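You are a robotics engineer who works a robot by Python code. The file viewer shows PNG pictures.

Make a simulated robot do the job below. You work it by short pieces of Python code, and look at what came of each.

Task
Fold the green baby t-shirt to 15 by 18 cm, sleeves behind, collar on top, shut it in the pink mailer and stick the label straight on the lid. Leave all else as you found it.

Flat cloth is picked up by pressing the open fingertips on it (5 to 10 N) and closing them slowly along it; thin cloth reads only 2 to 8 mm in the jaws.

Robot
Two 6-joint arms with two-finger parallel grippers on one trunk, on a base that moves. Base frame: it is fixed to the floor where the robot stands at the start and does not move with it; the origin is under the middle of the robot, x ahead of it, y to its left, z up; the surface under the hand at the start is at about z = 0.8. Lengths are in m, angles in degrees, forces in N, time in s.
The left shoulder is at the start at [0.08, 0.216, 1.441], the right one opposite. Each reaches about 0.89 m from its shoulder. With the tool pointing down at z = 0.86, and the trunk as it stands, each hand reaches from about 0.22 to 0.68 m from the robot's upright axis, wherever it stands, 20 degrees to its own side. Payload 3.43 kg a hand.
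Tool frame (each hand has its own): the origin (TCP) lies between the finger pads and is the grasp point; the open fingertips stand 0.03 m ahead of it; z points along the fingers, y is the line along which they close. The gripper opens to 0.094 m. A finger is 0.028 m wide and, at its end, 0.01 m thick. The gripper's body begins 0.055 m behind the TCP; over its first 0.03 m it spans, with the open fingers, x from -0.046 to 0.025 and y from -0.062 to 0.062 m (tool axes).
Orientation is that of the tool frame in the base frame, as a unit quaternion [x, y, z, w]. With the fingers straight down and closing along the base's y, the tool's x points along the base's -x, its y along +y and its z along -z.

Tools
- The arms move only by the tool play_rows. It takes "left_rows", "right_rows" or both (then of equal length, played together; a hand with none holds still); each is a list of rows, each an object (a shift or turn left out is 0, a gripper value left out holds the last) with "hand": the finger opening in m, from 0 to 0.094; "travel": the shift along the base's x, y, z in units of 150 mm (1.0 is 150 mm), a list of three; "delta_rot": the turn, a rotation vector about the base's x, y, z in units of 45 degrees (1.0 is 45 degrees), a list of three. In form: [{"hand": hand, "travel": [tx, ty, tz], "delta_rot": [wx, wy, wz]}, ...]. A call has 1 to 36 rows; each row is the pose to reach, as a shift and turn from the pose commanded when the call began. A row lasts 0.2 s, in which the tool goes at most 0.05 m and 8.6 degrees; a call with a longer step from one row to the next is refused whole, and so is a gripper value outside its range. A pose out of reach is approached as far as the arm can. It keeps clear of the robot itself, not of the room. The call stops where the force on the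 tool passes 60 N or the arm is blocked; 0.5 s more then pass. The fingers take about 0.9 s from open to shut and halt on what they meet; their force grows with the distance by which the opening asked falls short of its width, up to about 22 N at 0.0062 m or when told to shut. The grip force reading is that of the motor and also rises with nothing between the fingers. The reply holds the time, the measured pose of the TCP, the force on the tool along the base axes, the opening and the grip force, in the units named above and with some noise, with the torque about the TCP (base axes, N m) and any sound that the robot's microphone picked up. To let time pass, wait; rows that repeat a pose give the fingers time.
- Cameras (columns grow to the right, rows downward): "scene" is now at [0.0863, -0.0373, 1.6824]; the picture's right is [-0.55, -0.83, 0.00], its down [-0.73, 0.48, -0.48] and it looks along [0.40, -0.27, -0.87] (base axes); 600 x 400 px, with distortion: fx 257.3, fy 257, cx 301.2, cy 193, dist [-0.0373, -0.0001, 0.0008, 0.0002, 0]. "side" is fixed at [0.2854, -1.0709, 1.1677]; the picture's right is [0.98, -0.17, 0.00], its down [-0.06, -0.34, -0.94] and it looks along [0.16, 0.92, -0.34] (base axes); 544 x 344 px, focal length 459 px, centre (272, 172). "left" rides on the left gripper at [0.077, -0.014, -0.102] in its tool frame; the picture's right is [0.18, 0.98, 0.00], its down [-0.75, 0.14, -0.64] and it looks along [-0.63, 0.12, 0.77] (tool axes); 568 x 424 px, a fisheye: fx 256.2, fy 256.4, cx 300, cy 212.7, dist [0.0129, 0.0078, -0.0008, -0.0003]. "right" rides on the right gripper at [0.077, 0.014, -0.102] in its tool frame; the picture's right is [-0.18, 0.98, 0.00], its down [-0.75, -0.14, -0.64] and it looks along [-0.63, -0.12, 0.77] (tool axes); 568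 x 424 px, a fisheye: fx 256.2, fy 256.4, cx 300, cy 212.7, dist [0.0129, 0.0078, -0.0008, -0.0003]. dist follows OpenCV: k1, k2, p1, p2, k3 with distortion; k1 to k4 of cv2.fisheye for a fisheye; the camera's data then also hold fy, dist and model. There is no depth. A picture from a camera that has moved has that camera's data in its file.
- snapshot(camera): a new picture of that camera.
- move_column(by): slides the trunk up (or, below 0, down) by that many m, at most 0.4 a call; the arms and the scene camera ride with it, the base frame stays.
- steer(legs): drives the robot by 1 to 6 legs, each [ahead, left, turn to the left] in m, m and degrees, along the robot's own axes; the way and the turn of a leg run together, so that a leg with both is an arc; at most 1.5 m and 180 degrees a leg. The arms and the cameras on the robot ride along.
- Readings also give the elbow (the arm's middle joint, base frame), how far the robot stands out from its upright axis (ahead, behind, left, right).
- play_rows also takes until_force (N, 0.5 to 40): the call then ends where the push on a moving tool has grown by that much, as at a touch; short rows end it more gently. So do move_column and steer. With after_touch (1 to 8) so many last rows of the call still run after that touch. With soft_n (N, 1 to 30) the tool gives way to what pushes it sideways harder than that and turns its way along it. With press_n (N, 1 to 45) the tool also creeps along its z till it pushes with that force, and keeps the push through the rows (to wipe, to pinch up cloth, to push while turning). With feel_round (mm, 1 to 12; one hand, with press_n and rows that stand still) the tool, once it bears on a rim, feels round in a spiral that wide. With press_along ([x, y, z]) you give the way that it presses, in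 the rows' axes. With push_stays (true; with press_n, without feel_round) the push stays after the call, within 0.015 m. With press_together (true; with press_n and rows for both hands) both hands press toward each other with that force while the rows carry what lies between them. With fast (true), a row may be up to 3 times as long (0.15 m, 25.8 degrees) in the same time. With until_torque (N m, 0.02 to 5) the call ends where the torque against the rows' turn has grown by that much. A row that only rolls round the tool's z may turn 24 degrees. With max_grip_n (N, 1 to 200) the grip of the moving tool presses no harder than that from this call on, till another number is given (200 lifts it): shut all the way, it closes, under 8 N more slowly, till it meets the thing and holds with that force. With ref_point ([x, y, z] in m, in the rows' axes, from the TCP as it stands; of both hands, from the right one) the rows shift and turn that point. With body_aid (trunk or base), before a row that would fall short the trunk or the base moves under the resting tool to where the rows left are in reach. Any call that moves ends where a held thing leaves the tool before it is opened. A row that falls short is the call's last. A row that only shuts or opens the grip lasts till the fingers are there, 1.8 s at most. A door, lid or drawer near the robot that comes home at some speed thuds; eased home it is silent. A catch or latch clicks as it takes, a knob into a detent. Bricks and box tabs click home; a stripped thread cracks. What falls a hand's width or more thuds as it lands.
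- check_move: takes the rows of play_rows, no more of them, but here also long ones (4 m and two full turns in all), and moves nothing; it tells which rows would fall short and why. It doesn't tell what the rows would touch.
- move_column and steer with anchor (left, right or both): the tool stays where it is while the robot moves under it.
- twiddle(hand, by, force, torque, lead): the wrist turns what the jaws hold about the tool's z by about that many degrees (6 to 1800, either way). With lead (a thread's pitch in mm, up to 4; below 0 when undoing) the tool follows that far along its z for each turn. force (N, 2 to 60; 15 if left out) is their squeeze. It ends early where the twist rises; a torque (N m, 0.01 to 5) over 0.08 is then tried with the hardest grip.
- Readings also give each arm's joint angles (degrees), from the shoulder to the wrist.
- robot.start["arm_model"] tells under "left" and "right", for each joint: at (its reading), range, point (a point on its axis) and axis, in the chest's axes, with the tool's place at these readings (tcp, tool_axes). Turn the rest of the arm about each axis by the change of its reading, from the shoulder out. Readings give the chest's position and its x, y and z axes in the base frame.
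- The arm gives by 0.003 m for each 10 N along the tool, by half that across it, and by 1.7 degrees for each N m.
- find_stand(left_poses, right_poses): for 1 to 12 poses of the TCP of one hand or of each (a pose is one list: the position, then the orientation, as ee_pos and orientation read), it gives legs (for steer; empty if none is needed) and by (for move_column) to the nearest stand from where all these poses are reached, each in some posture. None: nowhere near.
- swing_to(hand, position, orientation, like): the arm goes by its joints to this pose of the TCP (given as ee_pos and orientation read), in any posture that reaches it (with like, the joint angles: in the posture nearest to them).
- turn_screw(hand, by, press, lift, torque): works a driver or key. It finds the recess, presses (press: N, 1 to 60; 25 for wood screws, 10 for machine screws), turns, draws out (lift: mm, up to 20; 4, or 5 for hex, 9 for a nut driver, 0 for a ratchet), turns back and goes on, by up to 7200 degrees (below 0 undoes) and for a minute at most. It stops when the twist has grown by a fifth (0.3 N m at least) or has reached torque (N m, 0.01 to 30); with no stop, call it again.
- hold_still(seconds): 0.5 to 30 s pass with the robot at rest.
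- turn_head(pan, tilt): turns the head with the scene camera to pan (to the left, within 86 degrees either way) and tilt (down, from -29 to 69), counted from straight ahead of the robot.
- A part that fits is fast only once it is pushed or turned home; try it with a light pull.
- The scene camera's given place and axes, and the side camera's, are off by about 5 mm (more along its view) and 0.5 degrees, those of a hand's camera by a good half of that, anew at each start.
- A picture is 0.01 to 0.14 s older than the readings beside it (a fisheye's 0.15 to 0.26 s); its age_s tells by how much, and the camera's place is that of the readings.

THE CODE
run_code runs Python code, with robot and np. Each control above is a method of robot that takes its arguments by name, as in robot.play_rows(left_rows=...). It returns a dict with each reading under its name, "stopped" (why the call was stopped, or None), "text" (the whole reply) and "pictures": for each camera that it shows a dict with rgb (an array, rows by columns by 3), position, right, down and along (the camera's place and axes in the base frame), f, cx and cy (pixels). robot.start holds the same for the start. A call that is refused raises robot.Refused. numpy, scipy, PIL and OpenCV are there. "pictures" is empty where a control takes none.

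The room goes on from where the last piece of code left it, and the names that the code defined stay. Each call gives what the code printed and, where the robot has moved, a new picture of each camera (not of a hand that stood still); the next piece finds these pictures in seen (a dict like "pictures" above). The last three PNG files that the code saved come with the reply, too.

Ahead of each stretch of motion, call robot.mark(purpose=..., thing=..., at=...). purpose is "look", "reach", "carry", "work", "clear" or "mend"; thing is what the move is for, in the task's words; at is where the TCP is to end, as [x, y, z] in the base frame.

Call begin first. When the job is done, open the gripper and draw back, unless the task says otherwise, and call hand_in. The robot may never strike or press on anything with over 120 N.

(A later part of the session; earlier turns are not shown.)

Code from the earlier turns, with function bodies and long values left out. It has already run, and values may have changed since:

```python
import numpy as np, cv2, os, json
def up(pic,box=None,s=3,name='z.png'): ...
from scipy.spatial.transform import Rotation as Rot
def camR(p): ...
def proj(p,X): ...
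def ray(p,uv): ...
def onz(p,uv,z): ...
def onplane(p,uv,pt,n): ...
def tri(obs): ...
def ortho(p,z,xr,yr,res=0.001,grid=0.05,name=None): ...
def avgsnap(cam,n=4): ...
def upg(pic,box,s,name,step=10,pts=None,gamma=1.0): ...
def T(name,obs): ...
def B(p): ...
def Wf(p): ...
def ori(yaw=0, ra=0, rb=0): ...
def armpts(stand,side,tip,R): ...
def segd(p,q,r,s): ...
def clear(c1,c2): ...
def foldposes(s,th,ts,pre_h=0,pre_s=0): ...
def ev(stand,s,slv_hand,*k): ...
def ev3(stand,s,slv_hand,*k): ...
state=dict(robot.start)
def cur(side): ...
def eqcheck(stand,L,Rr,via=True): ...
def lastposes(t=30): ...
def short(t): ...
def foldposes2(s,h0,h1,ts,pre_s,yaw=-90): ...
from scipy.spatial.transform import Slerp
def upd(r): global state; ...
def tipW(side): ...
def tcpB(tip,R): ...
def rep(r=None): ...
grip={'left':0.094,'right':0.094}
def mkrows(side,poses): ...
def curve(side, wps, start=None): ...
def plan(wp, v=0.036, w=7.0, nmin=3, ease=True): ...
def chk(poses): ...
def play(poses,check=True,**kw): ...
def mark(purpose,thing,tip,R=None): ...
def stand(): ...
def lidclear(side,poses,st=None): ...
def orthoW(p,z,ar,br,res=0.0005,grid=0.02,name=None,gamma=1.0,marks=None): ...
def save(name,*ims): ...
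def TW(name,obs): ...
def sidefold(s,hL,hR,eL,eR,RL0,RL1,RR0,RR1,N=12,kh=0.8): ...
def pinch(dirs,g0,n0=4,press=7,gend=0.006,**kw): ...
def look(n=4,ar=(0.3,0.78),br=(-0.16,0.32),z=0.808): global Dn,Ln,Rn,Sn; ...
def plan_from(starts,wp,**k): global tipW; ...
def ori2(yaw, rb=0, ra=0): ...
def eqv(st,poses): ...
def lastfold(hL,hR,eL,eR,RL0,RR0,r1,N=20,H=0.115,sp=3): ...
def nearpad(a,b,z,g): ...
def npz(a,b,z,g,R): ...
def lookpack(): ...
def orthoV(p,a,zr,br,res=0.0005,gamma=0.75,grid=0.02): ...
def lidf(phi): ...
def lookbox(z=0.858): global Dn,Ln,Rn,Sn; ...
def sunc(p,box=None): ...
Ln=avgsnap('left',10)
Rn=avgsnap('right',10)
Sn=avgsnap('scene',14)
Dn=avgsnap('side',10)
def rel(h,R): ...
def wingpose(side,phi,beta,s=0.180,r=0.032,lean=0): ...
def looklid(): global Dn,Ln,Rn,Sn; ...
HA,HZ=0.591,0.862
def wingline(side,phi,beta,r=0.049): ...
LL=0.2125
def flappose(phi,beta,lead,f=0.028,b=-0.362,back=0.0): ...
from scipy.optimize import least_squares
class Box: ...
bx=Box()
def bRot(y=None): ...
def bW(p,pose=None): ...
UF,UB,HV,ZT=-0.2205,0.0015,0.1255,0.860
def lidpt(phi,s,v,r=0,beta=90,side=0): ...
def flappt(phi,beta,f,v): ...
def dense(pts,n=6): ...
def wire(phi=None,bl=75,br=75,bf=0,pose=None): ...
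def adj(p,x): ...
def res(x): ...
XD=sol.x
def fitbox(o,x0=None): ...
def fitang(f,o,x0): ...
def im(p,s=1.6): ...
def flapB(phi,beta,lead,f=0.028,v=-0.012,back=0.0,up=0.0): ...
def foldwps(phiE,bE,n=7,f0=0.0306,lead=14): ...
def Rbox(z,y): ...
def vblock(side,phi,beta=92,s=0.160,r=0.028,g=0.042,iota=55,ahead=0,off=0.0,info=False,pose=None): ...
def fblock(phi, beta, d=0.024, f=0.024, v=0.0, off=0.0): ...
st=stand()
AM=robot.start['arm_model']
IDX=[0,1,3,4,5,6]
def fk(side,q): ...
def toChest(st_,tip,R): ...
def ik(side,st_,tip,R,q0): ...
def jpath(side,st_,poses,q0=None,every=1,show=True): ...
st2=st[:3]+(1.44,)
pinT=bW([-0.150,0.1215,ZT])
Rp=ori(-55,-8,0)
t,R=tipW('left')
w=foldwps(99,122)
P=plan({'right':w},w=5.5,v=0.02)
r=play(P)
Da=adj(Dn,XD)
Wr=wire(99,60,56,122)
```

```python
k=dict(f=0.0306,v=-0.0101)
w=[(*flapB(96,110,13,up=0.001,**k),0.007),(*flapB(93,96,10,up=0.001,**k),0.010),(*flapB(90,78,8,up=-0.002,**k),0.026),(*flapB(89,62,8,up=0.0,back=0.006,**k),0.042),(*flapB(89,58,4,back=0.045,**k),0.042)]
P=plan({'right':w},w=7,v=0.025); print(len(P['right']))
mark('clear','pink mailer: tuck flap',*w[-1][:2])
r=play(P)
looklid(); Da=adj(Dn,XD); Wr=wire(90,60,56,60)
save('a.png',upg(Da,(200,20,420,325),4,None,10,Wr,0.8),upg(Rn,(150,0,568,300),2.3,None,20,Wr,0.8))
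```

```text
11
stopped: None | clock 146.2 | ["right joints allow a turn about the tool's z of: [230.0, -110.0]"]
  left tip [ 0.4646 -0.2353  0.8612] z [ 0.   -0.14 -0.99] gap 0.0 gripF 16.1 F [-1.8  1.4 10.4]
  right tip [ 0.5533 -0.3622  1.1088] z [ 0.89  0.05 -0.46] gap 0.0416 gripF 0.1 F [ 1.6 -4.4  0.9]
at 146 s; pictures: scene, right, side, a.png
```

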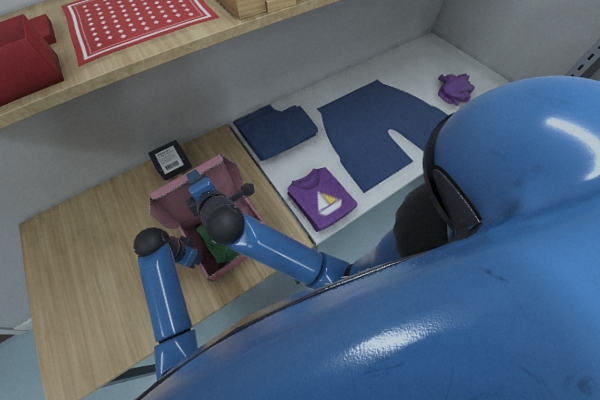

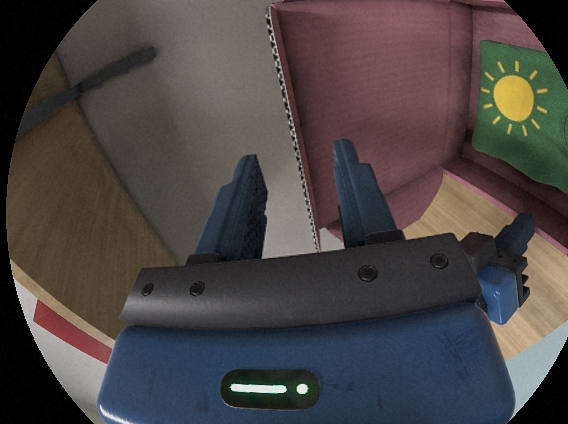

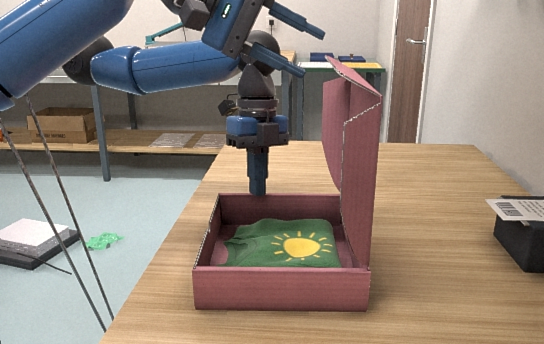

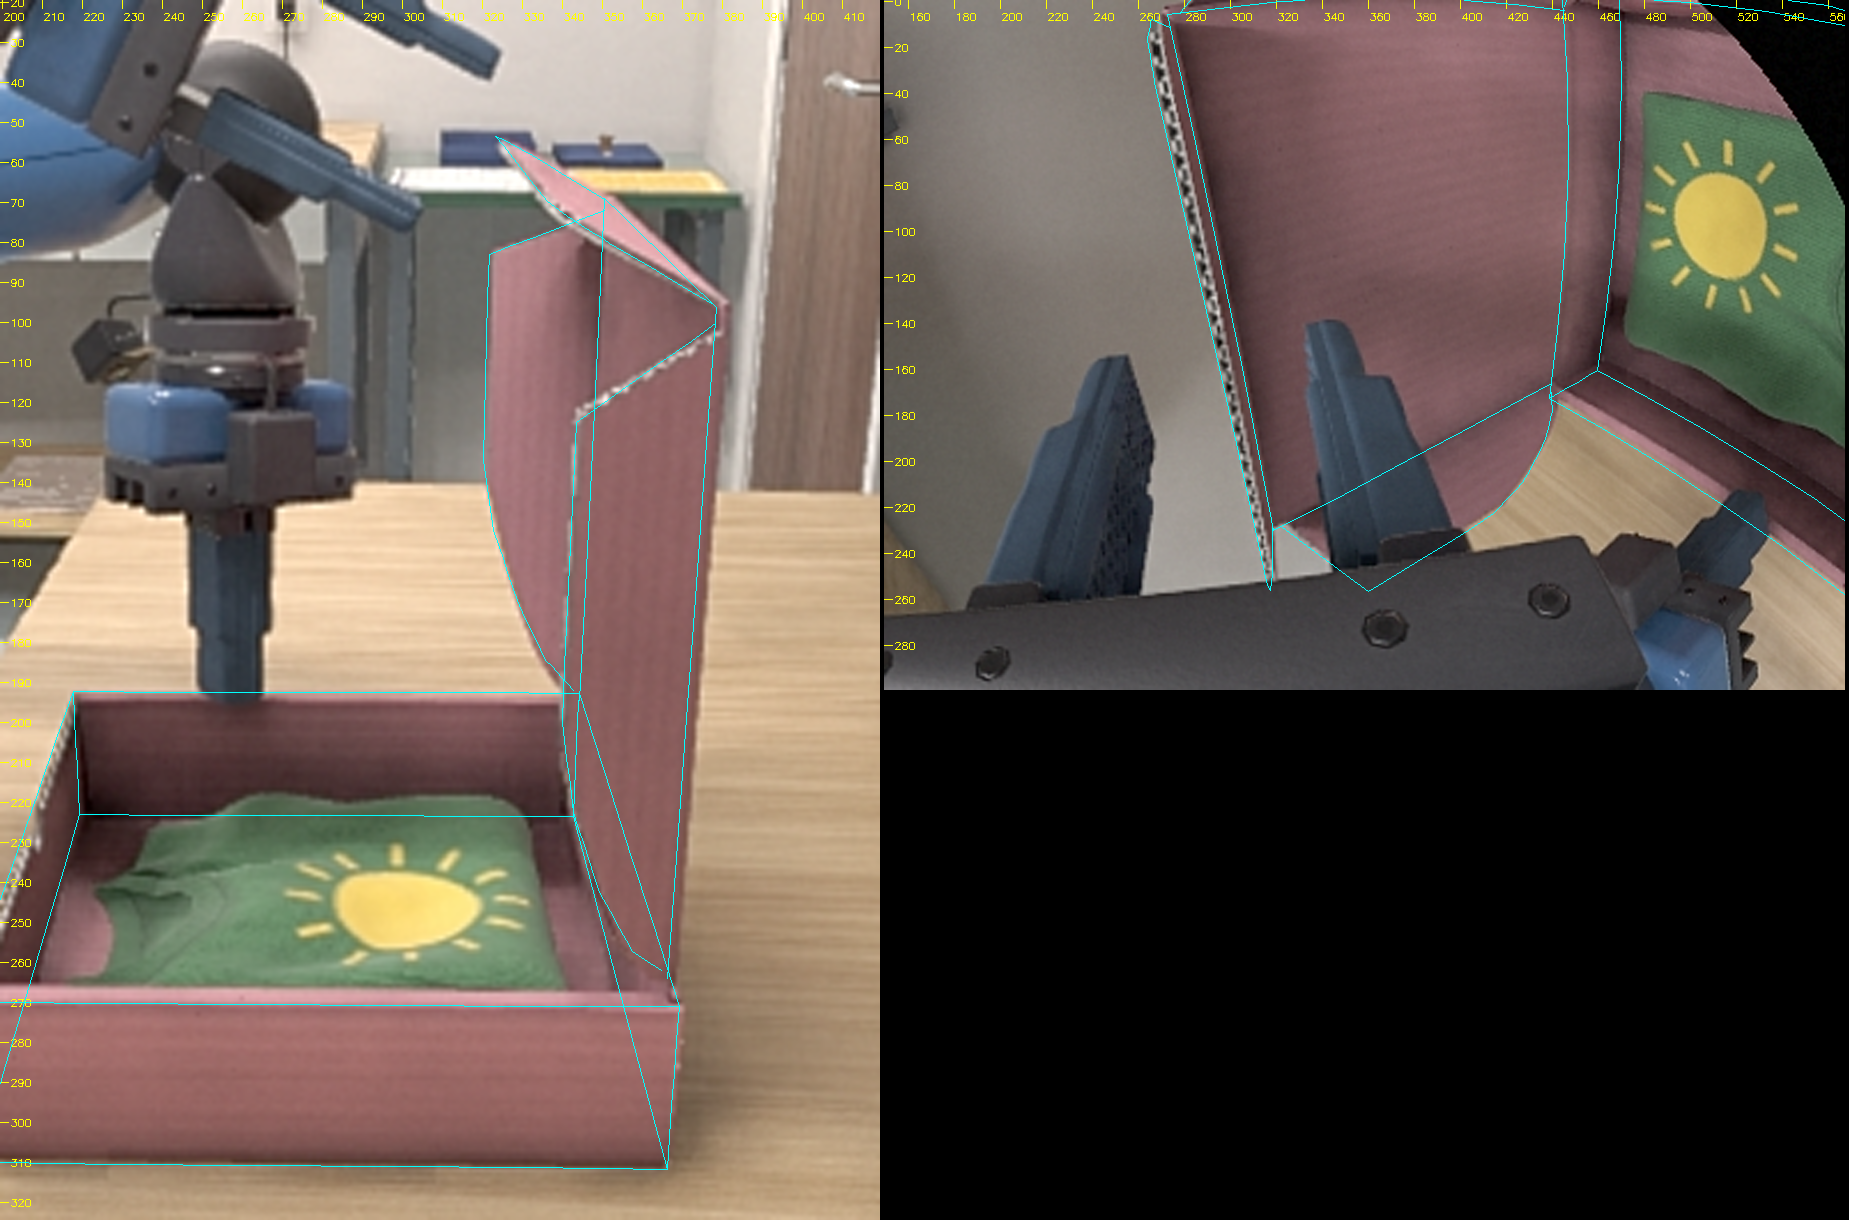

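```python
WS=np.array([0.004,0.015,0.04,0.07,0.1,0.187,0.208]); WRr=np.array([0.003,0.016,0.031,0.043,0.049,0.049,0.0])
def cloud(phi,bl,br,bf,st_=0.004,pose=None):
    C={}
    C['lid']=[lidpt(phi,s,v) for s in np.arange(0,LL+1e-6,LL/50) for v in np.linspace(-.1125,.1125,56)]
    for nm,sd,be in (('wl',1,bl),('wr',-1,br)):
        C[nm]=[lidpt(phi,s,sd*.1125,r,be,sd) for s in np.arange(0.004,0.208,0.003) for r in np.linspace(0,np.interp(s,WS,WRr),14)]
    C['flap']=[flappt(phi,bf,f,v) for f in np.linspace(0,.052,16) for v in np.linspace(-1,1,56)*np.interp(f,[0,.034,.047,.052],[.108,.108,.102,.09])]
    C['box']=[[u,v,z] for u in np.linspace(UF,UB,56) for v in (HV,-HV,.1175,-.1175) for z in np.linspace(.8,ZT,12)]+[[u,v,z] for u in (UF,UB) for v in np.linspace(-HV,HV,60) for z in np.linspace(.8,ZT,12)]
    return {k:bW(np.array(v),pose) for k,v in C.items()}
def hand_d(side,tip,R,g,X):
    L=R.inv().apply(X-tip); cy=-0.014 if side=='left' else 0.014; out={}
    def bd(lo,hi):
        q=np.maximum(np.array(lo)-L,L-np.array(hi)); return (np.linalg.norm(np.maximum(q,0),axis=1)+np.minimum(q.max(1),0)).min()
    for nm,sn in (('f+',1),('f-',-1)):
        y=lambda a,b:sorted([sn*(g/2+a),sn*(g/2+b)])
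        a=y(0,0.010); b=y(0,0.017)
        out[nm]=min(bd([-.0115,a[0],-.024],[.0115,a[1],0]),bd([-.014,b[0],-.085],[.014,b[1],-.024]))
    out['body']=min(bd([-.046,-.062,-.15],[.025,.062,-.085]),bd([.06,cy-.018,-.155],[.1,cy+.018,-.12]),bd([-.043,-.043,-.28],[.043,.043,-.15]))
    return out
def clr(P,C,rows=None):
    for s,ps in P.items():
        g=grip[s]; line=[]
        for i,(t,R,gg) in enumerate(ps):
            if gg is not None: g=gg
            m=min((d,k,h) for k,X in C.items() for h,d in hand_d(s,t,R,g,X).items()); line.append('%d:%.0f%s/%s'%(i,m[0]*1000,m[1],m[2]))
        print(s,' '.join(line))
VK=dict(s=0.166,r=0.028,g=0.045,iota=50)
for p_ in (90,60,30,18): vblock('left',p_,info=True,**VK)
def preV(side,back,off=0.005):
    t,R=vblock(side,90.5,off=off,**VK); return t-back*R.apply([0,0,1]),R
def slerp(R1,R2,k): return Slerp([0,1],Rot.concatenate([R1,R2]))(k)
tl,Rl=tipW('left'); tr,Rr=tipW('right'); pl,Rpl=preV('left',0.06); pr,Rpr=preV('right',0.06)
print(pl,pr,np.degrees((Rpl*Rl.inv()).magnitude()),np.degrees((Rpr*Rr.inv()).magnitude()))
wl=[(tl+[0,0.008,0.04],slerp(Rl,Rpl,0.15),0.012),(pl+[-0.07,0.005,-0.05],slerp(Rl,Rpl,0.6),0.045),(pl+[-0.012,0.0,-0.004],slerp(Rl,Rpl,0.95),0.045),(*preV('left',0.038),0.045)]
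wr=[(bW([-0.078,-0.05,1.108]),slerp(Rr,Rpr,0.22),0.045),(bW([-0.07,-0.14,1.10]),slerp(Rr,Rpr,0.62),0.045),(pr+[-0.012,0,0.003],slerp(Rr,Rpr,0.93),0.045),(*preV('right',0.038),0.045)]
P=plan({'left':wl,'right':wr},w=7.8); print(len(P['left']),short(chk(P)))
C=cloud(90.5,60,57,60); clr(P,C)
jpath('right',stand(),P['right'],every=3); jpath('left',stand(),P['left'],every=3);
print([round(clear(armpts(stand(),'left',*a[:2])[0],armpts(stand(),'right',*b[:2])[0]),3) for a,b in zip(P['left'],P['right'])])
print('wrist z',[round((b[0]-0.235*b[1].apply([0,0,1]))[2],2) for b in P['right']])
```

```text
left 90 psi 49 top d 0.021 s 0.192 | wing r 0.028 y [-0.66  0.49 -0.58] x [-0.75 -0.42  0.5 ] z.n 0.00
left 60 psi 46 top d 0.027 s 0.186 | wing r 0.028 y [-0.34  0.6  -0.72] x [-0.94 -0.22  0.26] z.n 0.32
left 30 psi 36 top d 0.028 s 0.182 | wing r 0.029 y [-0.03  0.64 -0.77] x [-1.   -0.02  0.02] z.n 0.56
left 18 psi 22 top d 0.028 s 0.197 | wing r 0.025 y [-0.01  0.64 -0.77] x [-1.   -0.01  0.01] z.n 0.61
[ 0.6097 -0.1923  1.0712] [ 0.6281 -0.5023  1.0712] 114.2972569755565 173.99228377282495
24 l[9,10,11,12,13,14,15,16,17,18,19,20,21,22,23|he shoulder)|0.009] r[10,11,12,13,14,15,16,17,18,19,20,21,22,23,24|he shoulder)|0.01]
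left 0:3box/f+ 1:10box/f+ 2:17box/f+ 3:25box/f+ 4:31wl/body 5:36wl/body 6:41wl/body 7:41wl/body 8:38wl/body 9:31wl/body 10:24wl/body 11:32flap/body 12:30wl/f- 13:19wl/f- 14:12wl/f- 15:3wl/f- 16:7wl/f- 17:14wl/f- 18:21wl/f- 19:26wl/f- 20:28flap/f- 21:27lid/f- 22:17wl/f+ 23:11wl/f+
right 0:31flap/f- 1:31flap/f- 2:31flap/f- 3:31flap/f- 4:30flap/f- 5:28flap/f- 6:26flap/f- 7:24flap/f- 8:24flap/f- 9:28flap/f- 10:32flap/f+ 11:30flap/f+ 12:28flap/f+ 13:26flap/f+ 14:23flap/f+ 15:20flap/f+ 16:18flap/f+ 17:20flap/f+ 18:20flap/f+ 19:21flap/f+ 20:25flap/f+ 21:28lid/f+ 22:15wr/f- 23:8wr/f-
r 0 [-38.  -1. 124. -32. -71. -57.] 
r 3 [-35.   6. 125. -28. -89. -45.] 
r 6 [ -28.   12.  124.  -20. -105.  -33.] 
r 9 [ -18.   18.  121.   -8. -118.  -20.] 
r 12 [  -8.   24.  114.    7. -126.   -3.] 
r 15 [  -1.   28.  104.   22. -128.   16.] 
r 18 [   5.   32.   90.   36. -124.   33.] 
r 21 [  10.   35.   76.   47. -116.   47.] 
r 23 [  10.   35.   70.   52. -110.   53.] 
l 0 [-10.   3.  97.   8. -98. -42.] 
l 3 [  -7.    4.   99.   12. -105.  -34.] 
l 6 [  -3.    7.  100.   18. -112.  -23.] 
l 9 [   3.   13.   98.   26. -119.   -9.] 
l 12 [   8.   20.   93.   34. -123.    7.] 
l 15 [  11.   24.   89.   42. -122.   25.] 
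l 18 [  13.   27.   87.   49. -119.   42.] 
l 21 [  14.   28.   84.   53. -113.   57.] 
l 23 [  13.   27.   82.   53. -109.   61.] 
[np.float64(0.095), np.float64(0.1), np.float64(0.106), np.float64(0.114), np.float64(0.122), np.float64(0.134), np.float64(0.141), np.float64(0.151), np.float64(0.164), np.float64(0.18), np.float64(0.197), np.float64(0.216), np.float64(0.235), np.float64(0.252), np.float64(0.267), np.float64(0.281), np.float64(0.288), np.float64(0.289), np.float64(0.289), np.float64(0.29), np.float64(0.29), np.float64(0.288), np.float64(0.269), np.float64(0.256)]
wrist z [np.float64(1.22), np.float64(1.24), np.float64(1.25), np.float64(1.26), np.float64(1.28), np.float64(1.29), np.float64(1.3), np.float64(1.31), np.float64(1.32), np.float64(1.32), np.float64(1.33), np.float64(1.33), np.float64(1.33), np.float64(1.33), np.float64(1.33), np.float64(1.32), np.float64(1.31), np.float64(1.3), np.float64(1.29), np.float64(1.28), np.float64(1.26), np.float64(1.24), np.float64(1.22), np.float64(1.21)]
at 146 s; pictures: scene, side
```

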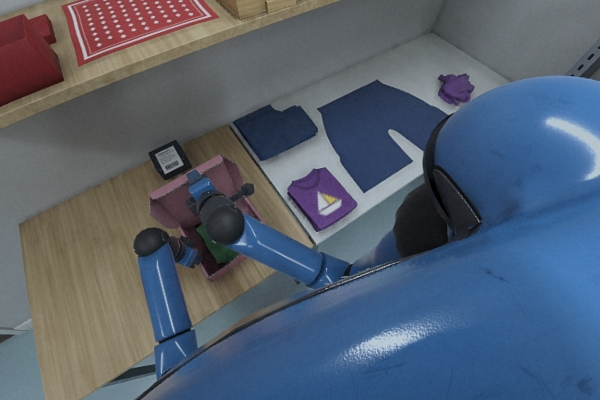

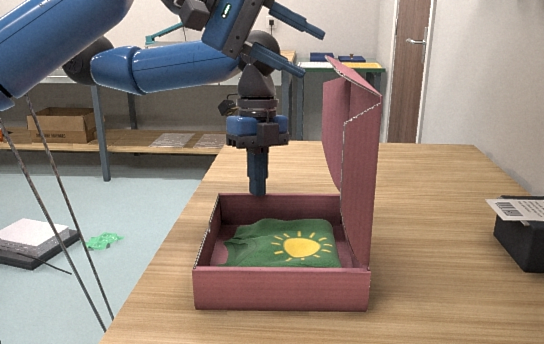

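```python
FL=Rot.from_euler('z',180,degrees=True)
def VB(side,phi,flip=True,**k):
    t,R=vblock(side,phi,**{**VK,**k}); return t,(R*FL if flip else R)
VK=dict(s=0.166,r=0.028,g=0.045,iota=56)
for p_ in (90,60,30,18): vblock('left',p_,info=True,**VK)
def preV(side,back,off=0.005,flip=True):
    t,R=VB(side,90.5,flip,off=off); return t-back*R.apply([0,0,1]),R
ah=lambda d:Rot.from_euler('y',-d,degrees=True); yw=lambda d:Rot.from_euler('z',d,degrees=True)
for fl in (True,False):
    pl,Rpl=preV('left',0.06,flip=fl); pr,Rpr=preV('right',0.06)
    print(pl,pr,np.degrees((Rpl*Rl.inv()).magnitude()),np.degrees((Rpr*Rr.inv()).magnitude()))
    wl=[(tl+[0,0.012,0.04],ah(4)*slerp(Rl,Rpl,0.18),0.012),(pl+[-0.075,0.012,-0.06],ah(9)*slerp(Rl,Rpl,0.62),0.045),(pl+[-0.012,0.002,-0.004],ah(2)*slerp(Rl,Rpl,0.95),0.045),(*preV('left',0.038,flip=fl),0.045)]
    wr=[(bW([-0.078,-0.05,1.104]),slerp(Rr,Rpr,0.22),0.045),(bW([-0.07,-0.145,1.085]),slerp(Rr,Rpr,0.62),0.045),(pr+[-0.012,-0.002,0.0],slerp(Rr,Rpr,0.93),0.045),(*preV('right',0.038),0.045)]
    P=plan({'left':wl,'right':wr},w=7.8); print(len(P['left']),short(chk(P)))
    clr(P,C)
    jpath('right',stand(),P['right'],every=4); jpath('left',stand(),P['left'],every=4);
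    print(min([round(clear(armpts(stand(),'left',*a[:2])[0],armpts(stand(),'right',*b[:2])[0]),3) for a,b in zip(P['left'],P['right'])]))
    print('wrist z',max([round((b[0]-0.235*b[1].apply([0,0,1]))[2],2) for b in P['right']]))
    if fl: P1=P
    else: P2=P
```

```text
left 90 psi 49 top d 0.018 s 0.194 | wing r 0.028 y [-0.66  0.42 -0.63] x [-0.75 -0.37  0.54] z.n 0.00
left 60 psi 47 top d 0.023 s 0.190 | wing r 0.028 y [-0.3   0.53 -0.79] x [-0.95 -0.17  0.25] z.n 0.28
left 30 psi 33 top d 0.025 s 0.183 | wing r 0.031 y [-0.03  0.56 -0.83] x [-1.   -0.02  0.03] z.n 0.48
left 18 psi 20 top d 0.025 s 0.198 | wing r 0.028 y [-0.02  0.56 -0.83] x [-1.   -0.01  0.01] z.n 0.53
[ 0.6094 -0.188   1.0666] [ 0.6284 -0.5066  1.0666] 83.9052872821605 75.24024028198744
13 ok
left 0:8box/f- 1:24box/f- 2:41box/f- 3:50wl/body 4:49wl/body 5:53wl/body 6:40wl/f+ 7:31wl/f+ 8:25wl/f+ 9:26wl/f+ 10:32wl/f- 11:24wl/f- 12:13wl/f-
right 0:31flap/f- 1:30flap/f- 2:28flap/f- 3:24flap/f- 4:23flap/f- 5:27flap/f- 6:31flap/f- 7:34flap/f- 8:35flap/f- 9:34wr/f+ 10:28wr/f+ 11:21wr/f+ 12:10wr/f+
r 0 [-35.  -3. 126. -26. -67. -64.] 
r 4 [ -4.  -1. 129.  25. -81. -99.] 
r 8 [  13.   13.  109.   51. -102. -114.] 
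r 12 [  11.   35.   65.   57. -109. -129.] 
l 0 [ -9.   1. 100.   9. -97. -46.] 
l 4 [  5.  -3. 114.  25. -96. -78.] 
l 8 [  17.   10.  105.   46. -104. -104.] 
l 12 [  14.   27.   79.   59. -107. -121.] 
0.112
wrist z 1.24
[ 0.6094 -0.188   1.0666] [ 0.6284 -0.5066  1.0666] 115.89143250134799 75.24024028198744
17 l[7,8,9,10,11,12,13,14|he shoulder)|0.011]
left 0:8box/f+ 1:23box/f+ 2:38box/f+ 3:50wl/body 4:52wl/body 5:47wl/body 6:38wl/body 7:43wl/body 8:36wl/f- 9:23wl/f- 10:16wl/f- 11:16wl/f- 12:24wl/f- 13:30wl/f- 14:34wl/f- 15:23wl/f+ 16:13wl/f+
right 0:31flap/f- 1:30flap/f- 2:29flap/f- 3:26flap/f- 4:23flap/f- 5:24flap/f- 6:27flap/f- 7:31flap/f- 8:34flap/f- 9:35flap/f- 10:35flap/f- 11:34flap/f- 12:34wr/f+ 13:30wr/f+ 14:27wr/f+ 15:19wr/f+ 16:10wr/f+
r 0 [-35.  -3. 126. -26. -67. -64.] 
r 4 [ -8.  -3. 130.  19. -78. -95.] 
r 8 [  11.    7.  118.   45.  -96. -111.] 
r 12 [  14.   20.   96.   55. -106. -118.] 
r 16 [  11.   35.   65.   57. -109. -129.] 
l 0 [ -9.   3.  98.   9. -99. -41.] 
l 4 [   2.    7.  102.   23. -112.  -19.] 
l 8 [  13.   17.   95.   39. -118.    6.] 
l 12 [  16.   24.   87.   52. -117.   36.] 
l 16 [  14.   27.   79.   59. -107.   59.] 
0.112
wrist z 1.24
at 146 s; pictures: scene, side
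```

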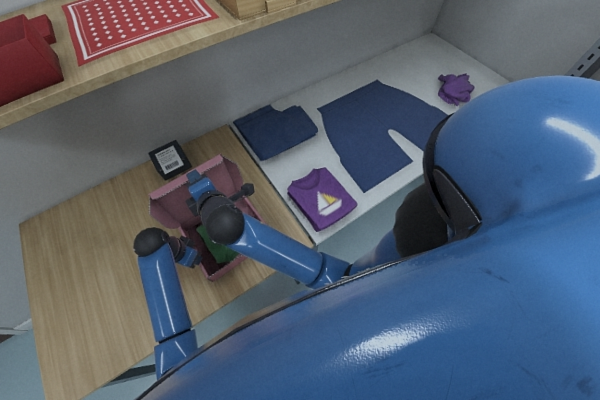

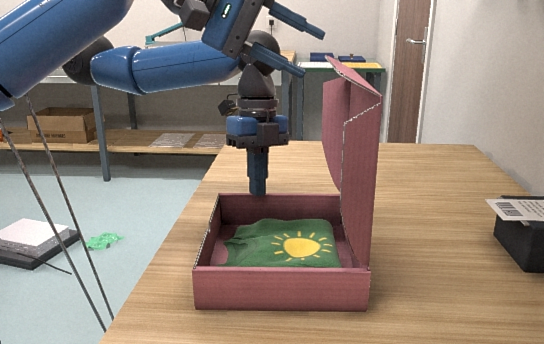

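```python
def vb2(side,phi,roll,beta=92,s=0.166,r=0.028,g=0.045,iota=56,ahead=0,info=False,pose=None):
    # orientation: tool leans inward by iota; roll 0 = closing line in the cross plane, positive = wing finger nearer the robot
    sg=1 if side=='left' else -1; es,n=lidf(phi); ev=np.array([0,sg,0.]); up=np.array([0,0,1.]); io=np.radians(iota)
    z=-np.sin(io)*ev-np.cos(io)*up; y=np.cos(np.radians(roll))*(np.cos(io)*ev-np.sin(io)*up)+np.sin(np.radians(roll))*np.array([-1.,0,0])
    z=ah(ahead).apply(z); y=ah(ahead).apply(y); x=np.cross(y,z)
    b=np.radians(beta); w=np.cos(b)*ev+np.sin(b)*n; wo=np.sin(b)*ev-np.cos(b)*n
    cs=lambda sn:np.array([sn*(g/2+t)*y+u*x for t in (0,0.010) for u in (-0.011,0.011)])
    T,Wg=cs(-1),cs(1); iT=np.argmax(T@n); wt=np.exp(-(Wg@wo-(Wg@wo).min())/0.001); Wc=wt@Wg/wt.sum()
    c=s*es+r*w+0.0015*wo-Wc
    if info: print(side,phi,'top d %.3f s %.3f off %.4f'%(-(c+T[iT])@ev,(c+T[iT])@es,-(c+T[iT])@n-0.0015),'low z %.3f'%((c+Wg)[:,2].min()+HZ-ZT))
    return bW(c+[0,sg*0.1125,HZ],pose),bRot(None if pose is None else pose[2])*Rbox(z,y*sg)*FL
PH=[90.5,75,60,45,30,18]; RL=[42,34,28,24,22,22]; AH=[0,2,4,6,8,8]
for s in ('left','right'):
    V=[vb2(s,p,ro,ahead=a,info=s=='left') for p,ro,a in zip(PH,RL,AH)]
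    jpath(s,stand(),V,q0=[12,30,0,70,58,-108,-125])
```

```text
left 90.5 top d 0.018 s 0.194 off 0.0004 low z 0.150
left 75 top d 0.020 s 0.191 off 0.0020 low z 0.139
left 60 top d 0.022 s 0.186 off 0.0039 low z 0.117
left 45 top d 0.023 s 0.181 off 0.0061 low z 0.086
left 30 top d 0.023 s 0.174 off 0.0080 low z 0.049
left 18 top d 0.023 s 0.166 off 0.0089 low z 0.015
l 0 [  11.   26.   78.   58. -103. -130.] 
l 1 [  11.   17.   89.   58. -104. -138.] 
l 2 [  12.   10.   95.   58. -102. -147.] 
l 3 [  12.    4.   98.   57. -100. -156.] 
l 4 [  13.   -1.   96.   57.  -96. -165.] 
l 5 [  13.   -2.   90.   56.  -92. -171.] 
r 0 [   8.   33.   65.   57. -105. -138.] 
r 1 [   9.   24.   79.   58. -107. -144.] 
r 2 [  10.   17.   86.   58. -107. -153.] 
r 3 [  11.   10.   89.   57. -105. -162.] 
r 4 [  12.    6.   87.   56. -101. -171.] 
r 5 [  13.    6.   82.   56.  -98. -176.]
at 146 s; pictures: none, as the robot has not moved
```

```python
PH=[90.5,75,60,45,30,18]; RL=[46,44,42,40,38,37]; AH=[0,0,0,0,0,0]; GG=[0.043,0.038,0.037,0.037,0.039,0.042]
for s in ('left','right'):
    V=[vb2(s,p,ro,ahead=a,g=g,iota=54,info=s=='left') for p,ro,a,g in zip(PH,RL,AH,GG)]
    jpath(s,stand(),V,q0=[12,30,0,70,58,-108,-125])
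print()
for p,ro in zip(PH,RL): vb2('left',p,ro,g=0.042,iota=54,info=True)
```

```text
left 90.5 top d 0.017 s 0.191 off 0.0013 low z 0.150
left 75 top d 0.016 s 0.181 off 0.0018 low z 0.137
left 60 top d 0.016 s 0.173 off 0.0031 low z 0.114
left 45 top d 0.016 s 0.165 off 0.0036 low z 0.082
left 30 top d 0.010 s 0.137 off 0.0032 low z 0.043
left 18 top d 0.011 s 0.130 off -0.0006 low z 0.010
l 0 [  10.   26.   79.   56. -103. -126.] 
l 1 [  11.   18.   88.   56. -105. -127.] 
l 2 [  12.   11.   93.   56. -104. -130.] 
l 3 [  12.    6.   94.   55. -102. -136.] 
l 4 [  12.    3.   91.   54.  -99. -143.] 
l 5 [  12.    2.   86.   54.  -96. -149.] 
r 0 [   8.   33.   66.   55. -105. -133.] 
r 1 [   9.   25.   78.   56. -108. -133.] 
r 2 [  10.   18.   83.   56. -108. -137.] 
r 3 [  11.   13.   85.   55. -107. -142.] 
r 4 [  11.   10.   83.   53. -104. -149.] 
r 5 [  12.    9.   77.   52. -101. -155.] 

left 90.5 top d 0.017 s 0.190 off 0.0006 low z 0.150
left 75 top d 0.017 s 0.182 off 0.0051 low z 0.137
left 60 top d 0.018 s 0.174 off 0.0075 low z 0.114
left 45 top d 0.018 s 0.165 off 0.0080 low z 0.082
left 30 top d 0.011 s 0.136 off 0.0058 low z 0.043
left 18 top d 0.011 s 0.130 off -0.0006 low z 0.010
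at 146 s; pictures: none, as the robot has not moved
```

```python
PH=[90.5,75,60,45,30,18]; RL=[44,38,34,31,29,28]; GG=[0.045,0.041,0.039,0.039,0.039,0.039]; IO=54
for s in ('left','right'):
    V=[vb2(s,p,ro,g=g,iota=IO,info=s=='left') for p,ro,g in zip(PH,RL,GG)]
    q=jpath(s,stand(),V,q0=[12,30,0,70,58,-108,-125],show=False); print(q[:,5].min(),q[:,6].min())
def preV(side,back):
    t,R=vb2(side,90.5,44,g=0.045,iota=IO); return t-back*R.apply([0,0,1])+[0.004,0,0],R
pl,Rpl=preV('left',0.06); pr,Rpr=preV('right',0.06)
wl=[(tl+[0,0.010,0.04],ah(4)*slerp(Rl,Rpl,0.18),0.012),(pl+[-0.075,0.012,-0.06],ah(9)*slerp(Rl,Rpl,0.62),0.045),(pl+[-0.012,0.002,-0.004],ah(2)*slerp(Rl,Rpl,0.95),0.045),(*preV('left',0.036),0.045)]
wr=[(bW([-0.078,-0.05,1.104]),slerp(Rr,Rpr,0.22),0.045),(bW([-0.07,-0.145,1.085]),slerp(Rr,Rpr,0.62),0.045),(pr+[-0.012,-0.002,0.0],slerp(Rr,Rpr,0.93),0.045),(*preV('right',0.036),0.045)]
P=plan({'left':wl,'right':wr},w=7.0,v=0.03); print(len(P['left']),short(chk(P))); clr(P,C)
mark('reach','pink mailer: lid and its side wings',*wr[-1][:2])
r=play(P)
looklid(); Da=adj(Dn,XD); Wr=wire(90.5,60,57,60)
save('a.png',upg(Ln,(100,0,500,300),2.3,None,20,Wr,0.8),upg(Rn,(100,0,500,300),2.3,None,20,Wr,0.8))
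```

```text
left 90.5 top d 0.019 s 0.193 off 0.0016 low z 0.150
left 75 top d 0.019 s 0.185 off 0.0017 low z 0.138
left 60 top d 0.019 s 0.178 off 0.0025 low z 0.115
left 45 top d 0.019 s 0.171 off 0.0038 low z 0.084
left 30 top d 0.020 s 0.163 off 0.0038 low z 0.045
left 18 top d 0.014 s 0.136 off 0.0007 low z 0.011
-104.81951660167317 -157.8033542940299
-108.33267606472624 -163.65960821831447
15 ok
left 0:7box/f- 1:20box/f- 2:34box/f- 3:50box/f- 4:50wl/body 5:48wl/body 6:49wl/f+ 7:36wl/f+ 8:27wl/f+ 9:20wl/f+ 10:20wl/f+ 11:29wl/f+ 12:29wl/f- 13:21wl/f- 14:12lid/f+
right 0:31flap/f- 1:31flap/f- 2:29flap/f- 3:26flap/f- 4:23flap/f- 5:24flap/f- 6:28flap/f- 7:32flap/f- 8:34flap/f- 9:34flap/f- 10:32flap/f- 11:29wr/f+ 12:26wr/f+ 13:19wr/f+ 14:11wr/f+
stopped: None | clock 150.3 | ["left joints allow a turn about the tool's z of: [40.0, -300.0]", "right joints allow a turn about the tool's z of: [300.0, -30.0]"]
  left tip [ 0.6143 -0.2106  1.0527] z [ 0.05 -0.8  -0.59] gap 0.0458 gripF 0.1 F [-2.4 -1.6  0.7]
  right tip [ 0.6314 -0.4846  1.0557] z [-0.04  0.8  -0.6 ] gap 0.0448 gripF 0.0 F [ 1.8  0.4 -0.4]
at 150 s; pictures: scene, right, left, side, a.png
```

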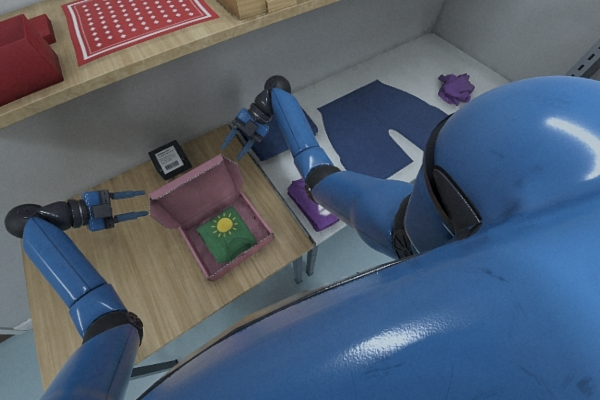

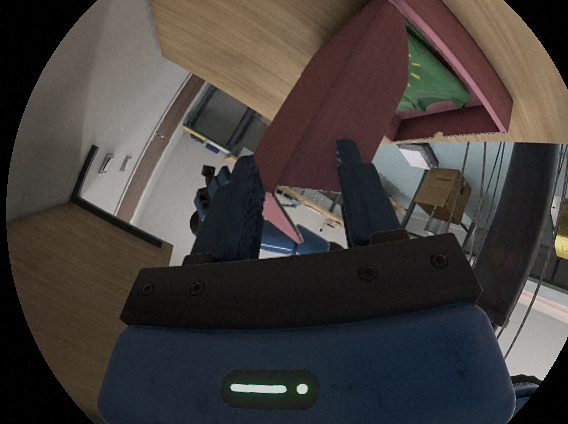

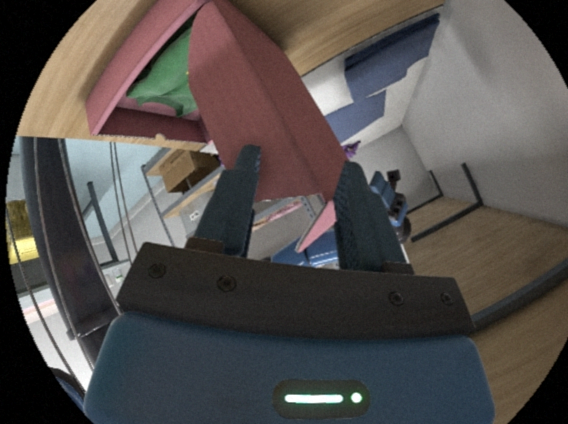

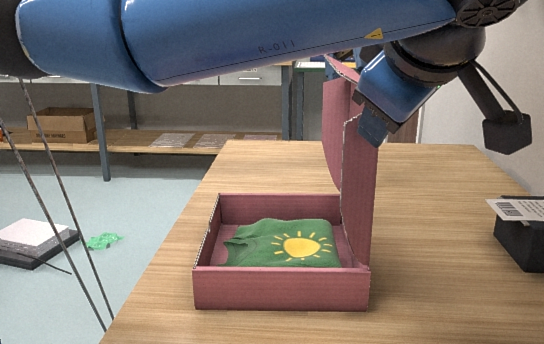

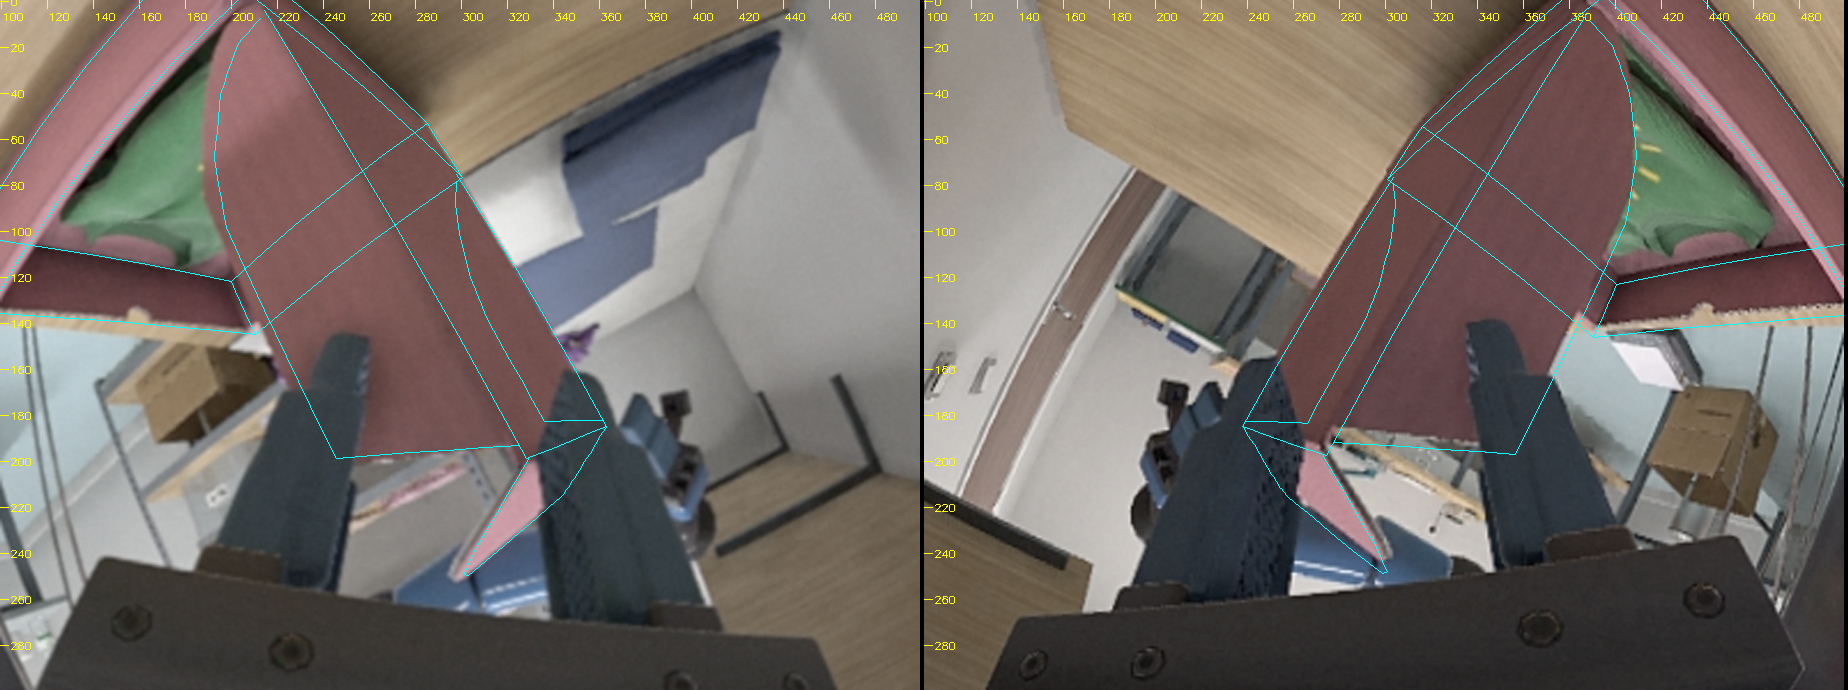

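```python
save('a.png',upg(Ln,(170,90,380,270),4.5,None,10,None,0.65),upg(Rn,(220,90,430,270),4.5,None,10,None,0.6))
save('b.png',upg(Ln,(60,0,260,160),4.5,None,10,None,0.7),upg(Rn,(340,0,540,160),4.5,None,10,None,0.6))
```

```text
at 150 s; pictures: a.png, b.png
```

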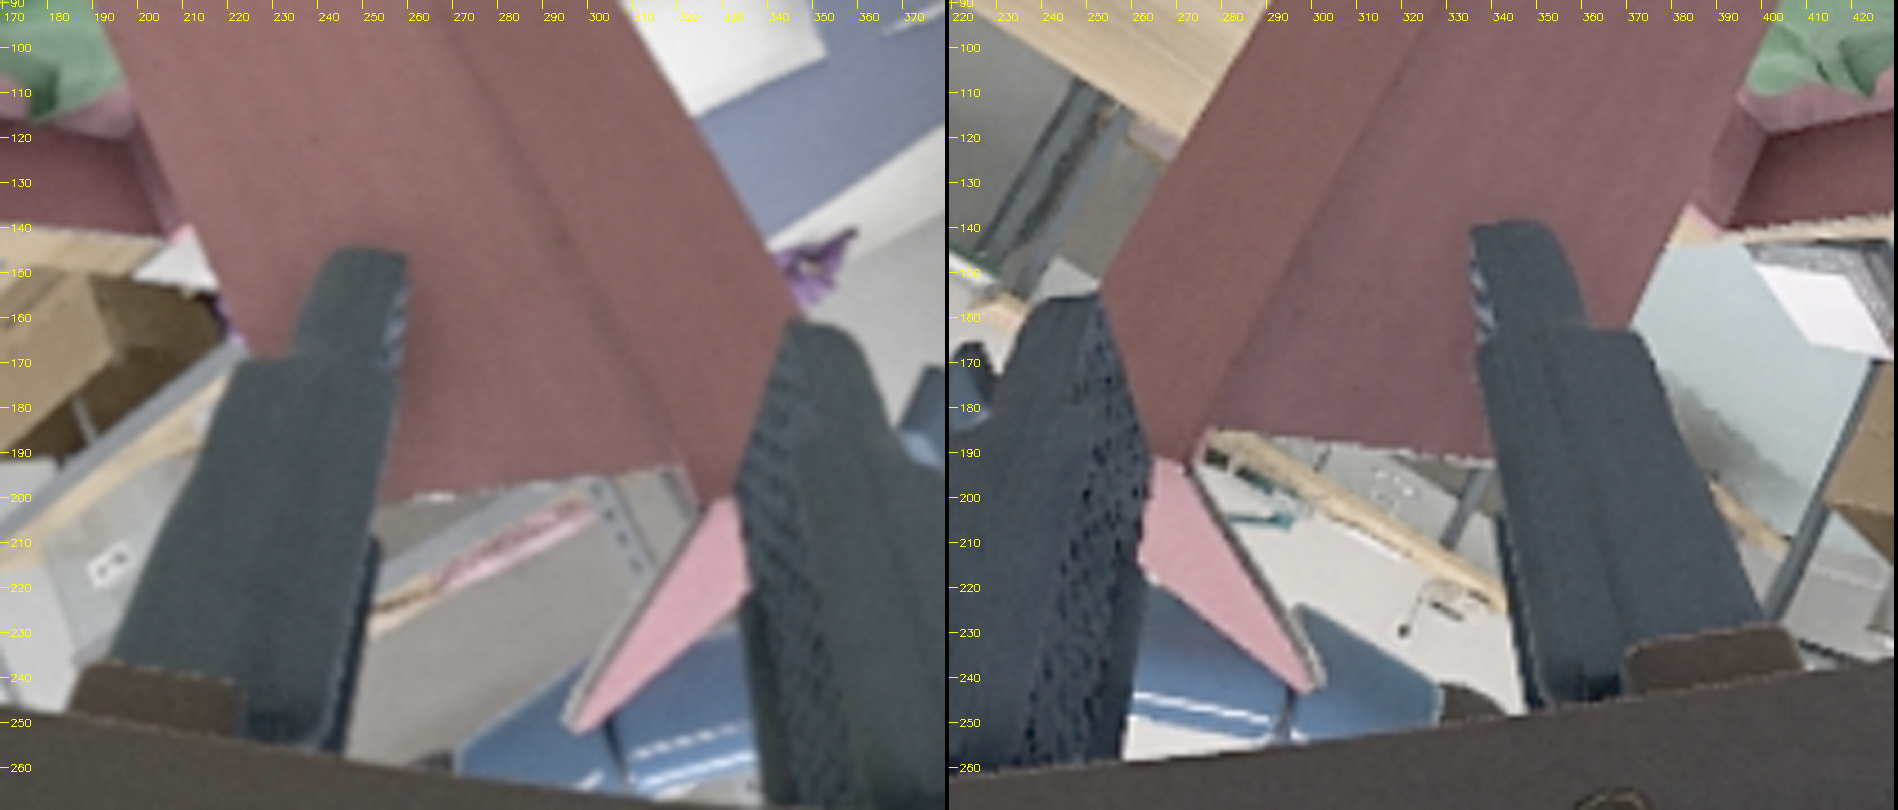

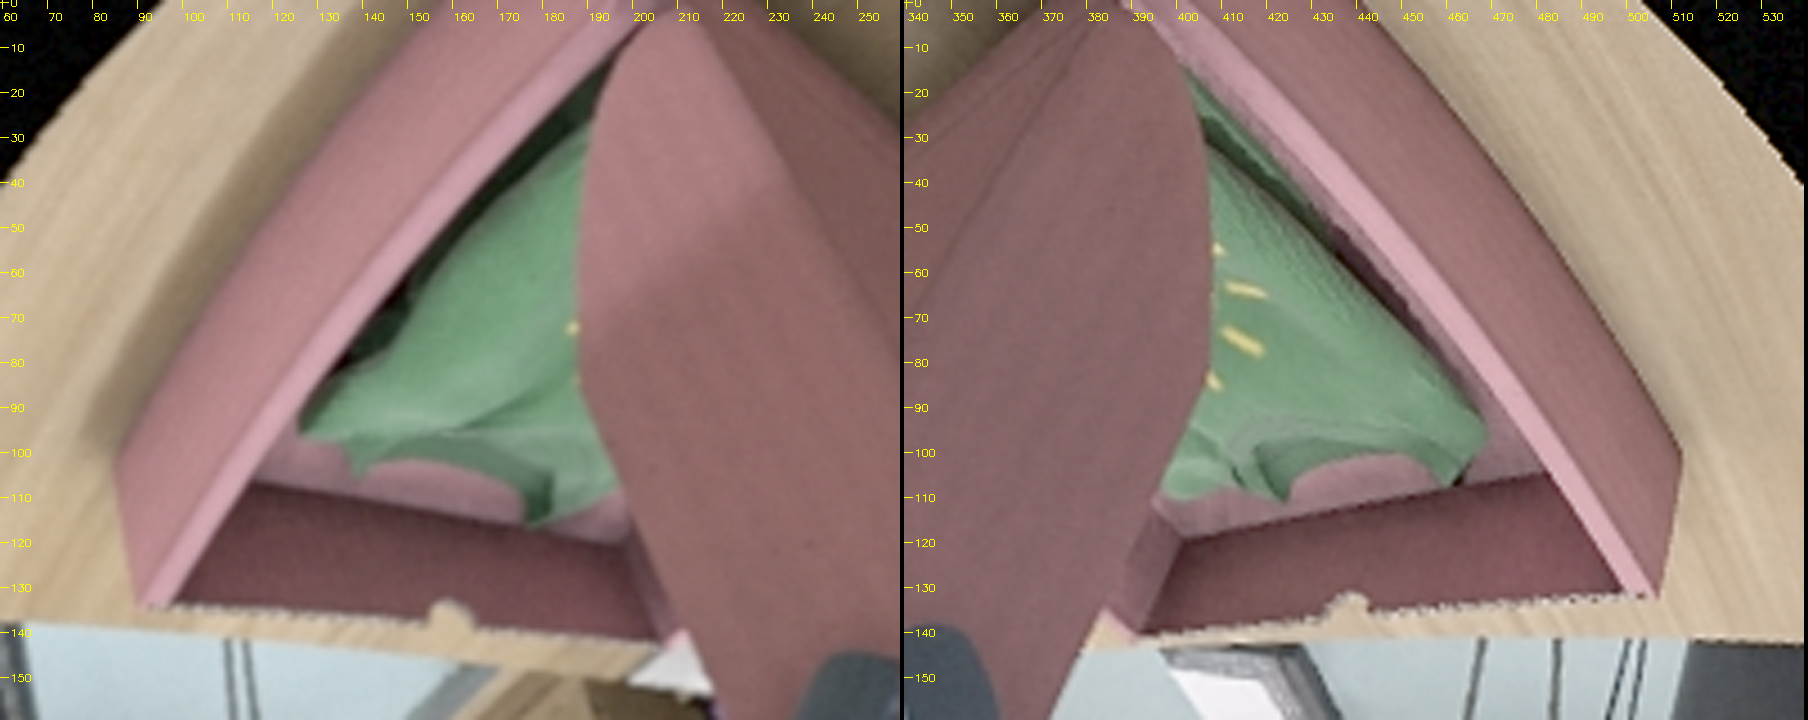

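```python
old=(bx.a,bx.b,bx.yaw)
ob=[(Ln,lambda p:[UF,HV,ZT],(90,134)),(Ln,lambda p:[UF,-HV,ZT],(208,143)),(Ln,lambda p:[UF,HV,.8],(85,102)),(Rn,lambda p:[UF,-HV,ZT],(507.5,132)),(Rn,lambda p:[UF,HV,ZT],(391,141)),(Rn,lambda p:[UF,-HV,.8],(512.5,100)),
    (Ln,lambda p:lidpt(p,.208,.1125),(321.5,193)),(Rn,lambda p:lidpt(p,.208,-.1125),(277,185.5)),(Ln,lambda p:lidpt(p,LL,.1125),(325,201)),(Rn,lambda p:lidpt(p,LL,-.1125),(274,192))]
f=lambda x:np.concatenate([proj(p,B(bW(X(x[3]),x[:3])))-uv for p,X,uv in ob])
s=least_squares(f,[*old,90.5],x_scale=[.001,.001,.3,.3]); print(old,s.x,s.fun.round(1)); print(f([*old,90.5]).round(1))
TW('notch',[(Ln,(159.5,132.5)),(Rn,(438.5,131))]); print(bW([UF,0,ZT]))
TW('FL',[(Ln,(90,134)),(Rn,(391,141))]); print(bW([UF,HV,ZT])); TW('FR',[(Ln,(208,143)),(Rn,(507.5,132))]); print(bW([UF,-HV,ZT]))
```

```text
(np.float64(0.621169940216623), np.float64(-0.3471763304572905), np.float64(3.3980353268623977)) [ 0.6237 -0.3435  4.0171 89.7038] [ 3.1  1.   3.2  0.7  1.9 -0.3 -2.8  2.7 -1.6  4.7 -1.5  1.7  0.5  1.3
 -2.4  5.   0.1 -0.8 -2.4  4.2]
[ 3.4  1.7  2.2  1.9  2.2  0.5 -0.9  4.6 -0.8  5.   0.2  3.7  3.5 -0.1
  0.2  6.1  3.1 -2.2  0.1  5.3]
notch [ 0.4042 -0.358   0.8438] [array([ 0.2, -1.4]), array([0.2, 1.4])]
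[ 0.4011 -0.3602  0.86  ]
FL [ 0.3926 -0.2324  0.8514] [array([ 0.4, -3.1]), array([0.3, 2. ])]
[ 0.3936 -0.235   0.86  ]
FR [ 0.4068 -0.485   0.8525] [array([ 0.1, -0.6]), array([0.1, 1. ])]
[ 0.4085 -0.4855  0.86  ]
at 150 s; pictures: none, as the robot has not moved
```

```python
bx.b+=0.0015; bx.a+=0.0005
def vpath(side,phis,beta=96,**k):
    return [(*vb2(side,p,np.interp(p,PH[::-1],RL[::-1]),beta=beta,g=np.interp(p,PH[::-1],GG[::-1]),iota=IO,**k),float(np.interp(p,PH[::-1],GG[::-1]))) for p in phis]
W2={}
for s in ('left','right'):
    t,R=vb2(s,90.5,44,beta=90,g=0.045,iota=IO)
    W2[s]=[(t+[0.002,0,0]-0.012*R.apply([0,0,1]),R,0.045)]+vpath(s,[89,83,75,67,59,52,45])
P=plan(W2,v=0.013,w=4); print(len(P['left']),short(chk(P)))
mark('work','pink mailer: shut the lid, wings inside',*W2['right'][-1][:2])
r=play(P)
looklid(); Da=adj(Dn,XD); Wr=wire(45,96,96,60)
save('a.png',upg(Ln,(60,0,460,300),2.3,None,20,Wr,0.8),upg(Rn,(140,0,540,300),2.3,None,20,Wr,0.8))
save('b.png',upg(Da,(160,80,400,325),4,None,10,Wr,0.8),upg(Sn,(140,160,300,300),6,None,10,Wr,0.8))
```

```text
15 ok
stopped: None | clock 153.8 | ["left joints allow a turn about the tool's z of: [20.0, -310.0]", "right joints allow a turn about the tool's z of: [320.0, -20.0]"]
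  left tip [ 0.4968 -0.2482  0.9691] z [ 0.05 -0.81 -0.59] gap 0.0395 gripF 0.3 F [-2.5  1.6  3.1]
  right tip [ 0.5093 -0.4573  0.9694] z [-0.06  0.81 -0.59] gap 0.0406 gripF 0.0 F [ 1.7 -1.9  3.6]
at 154 s; pictures: scene, right, left, side, a.png, b.png
```

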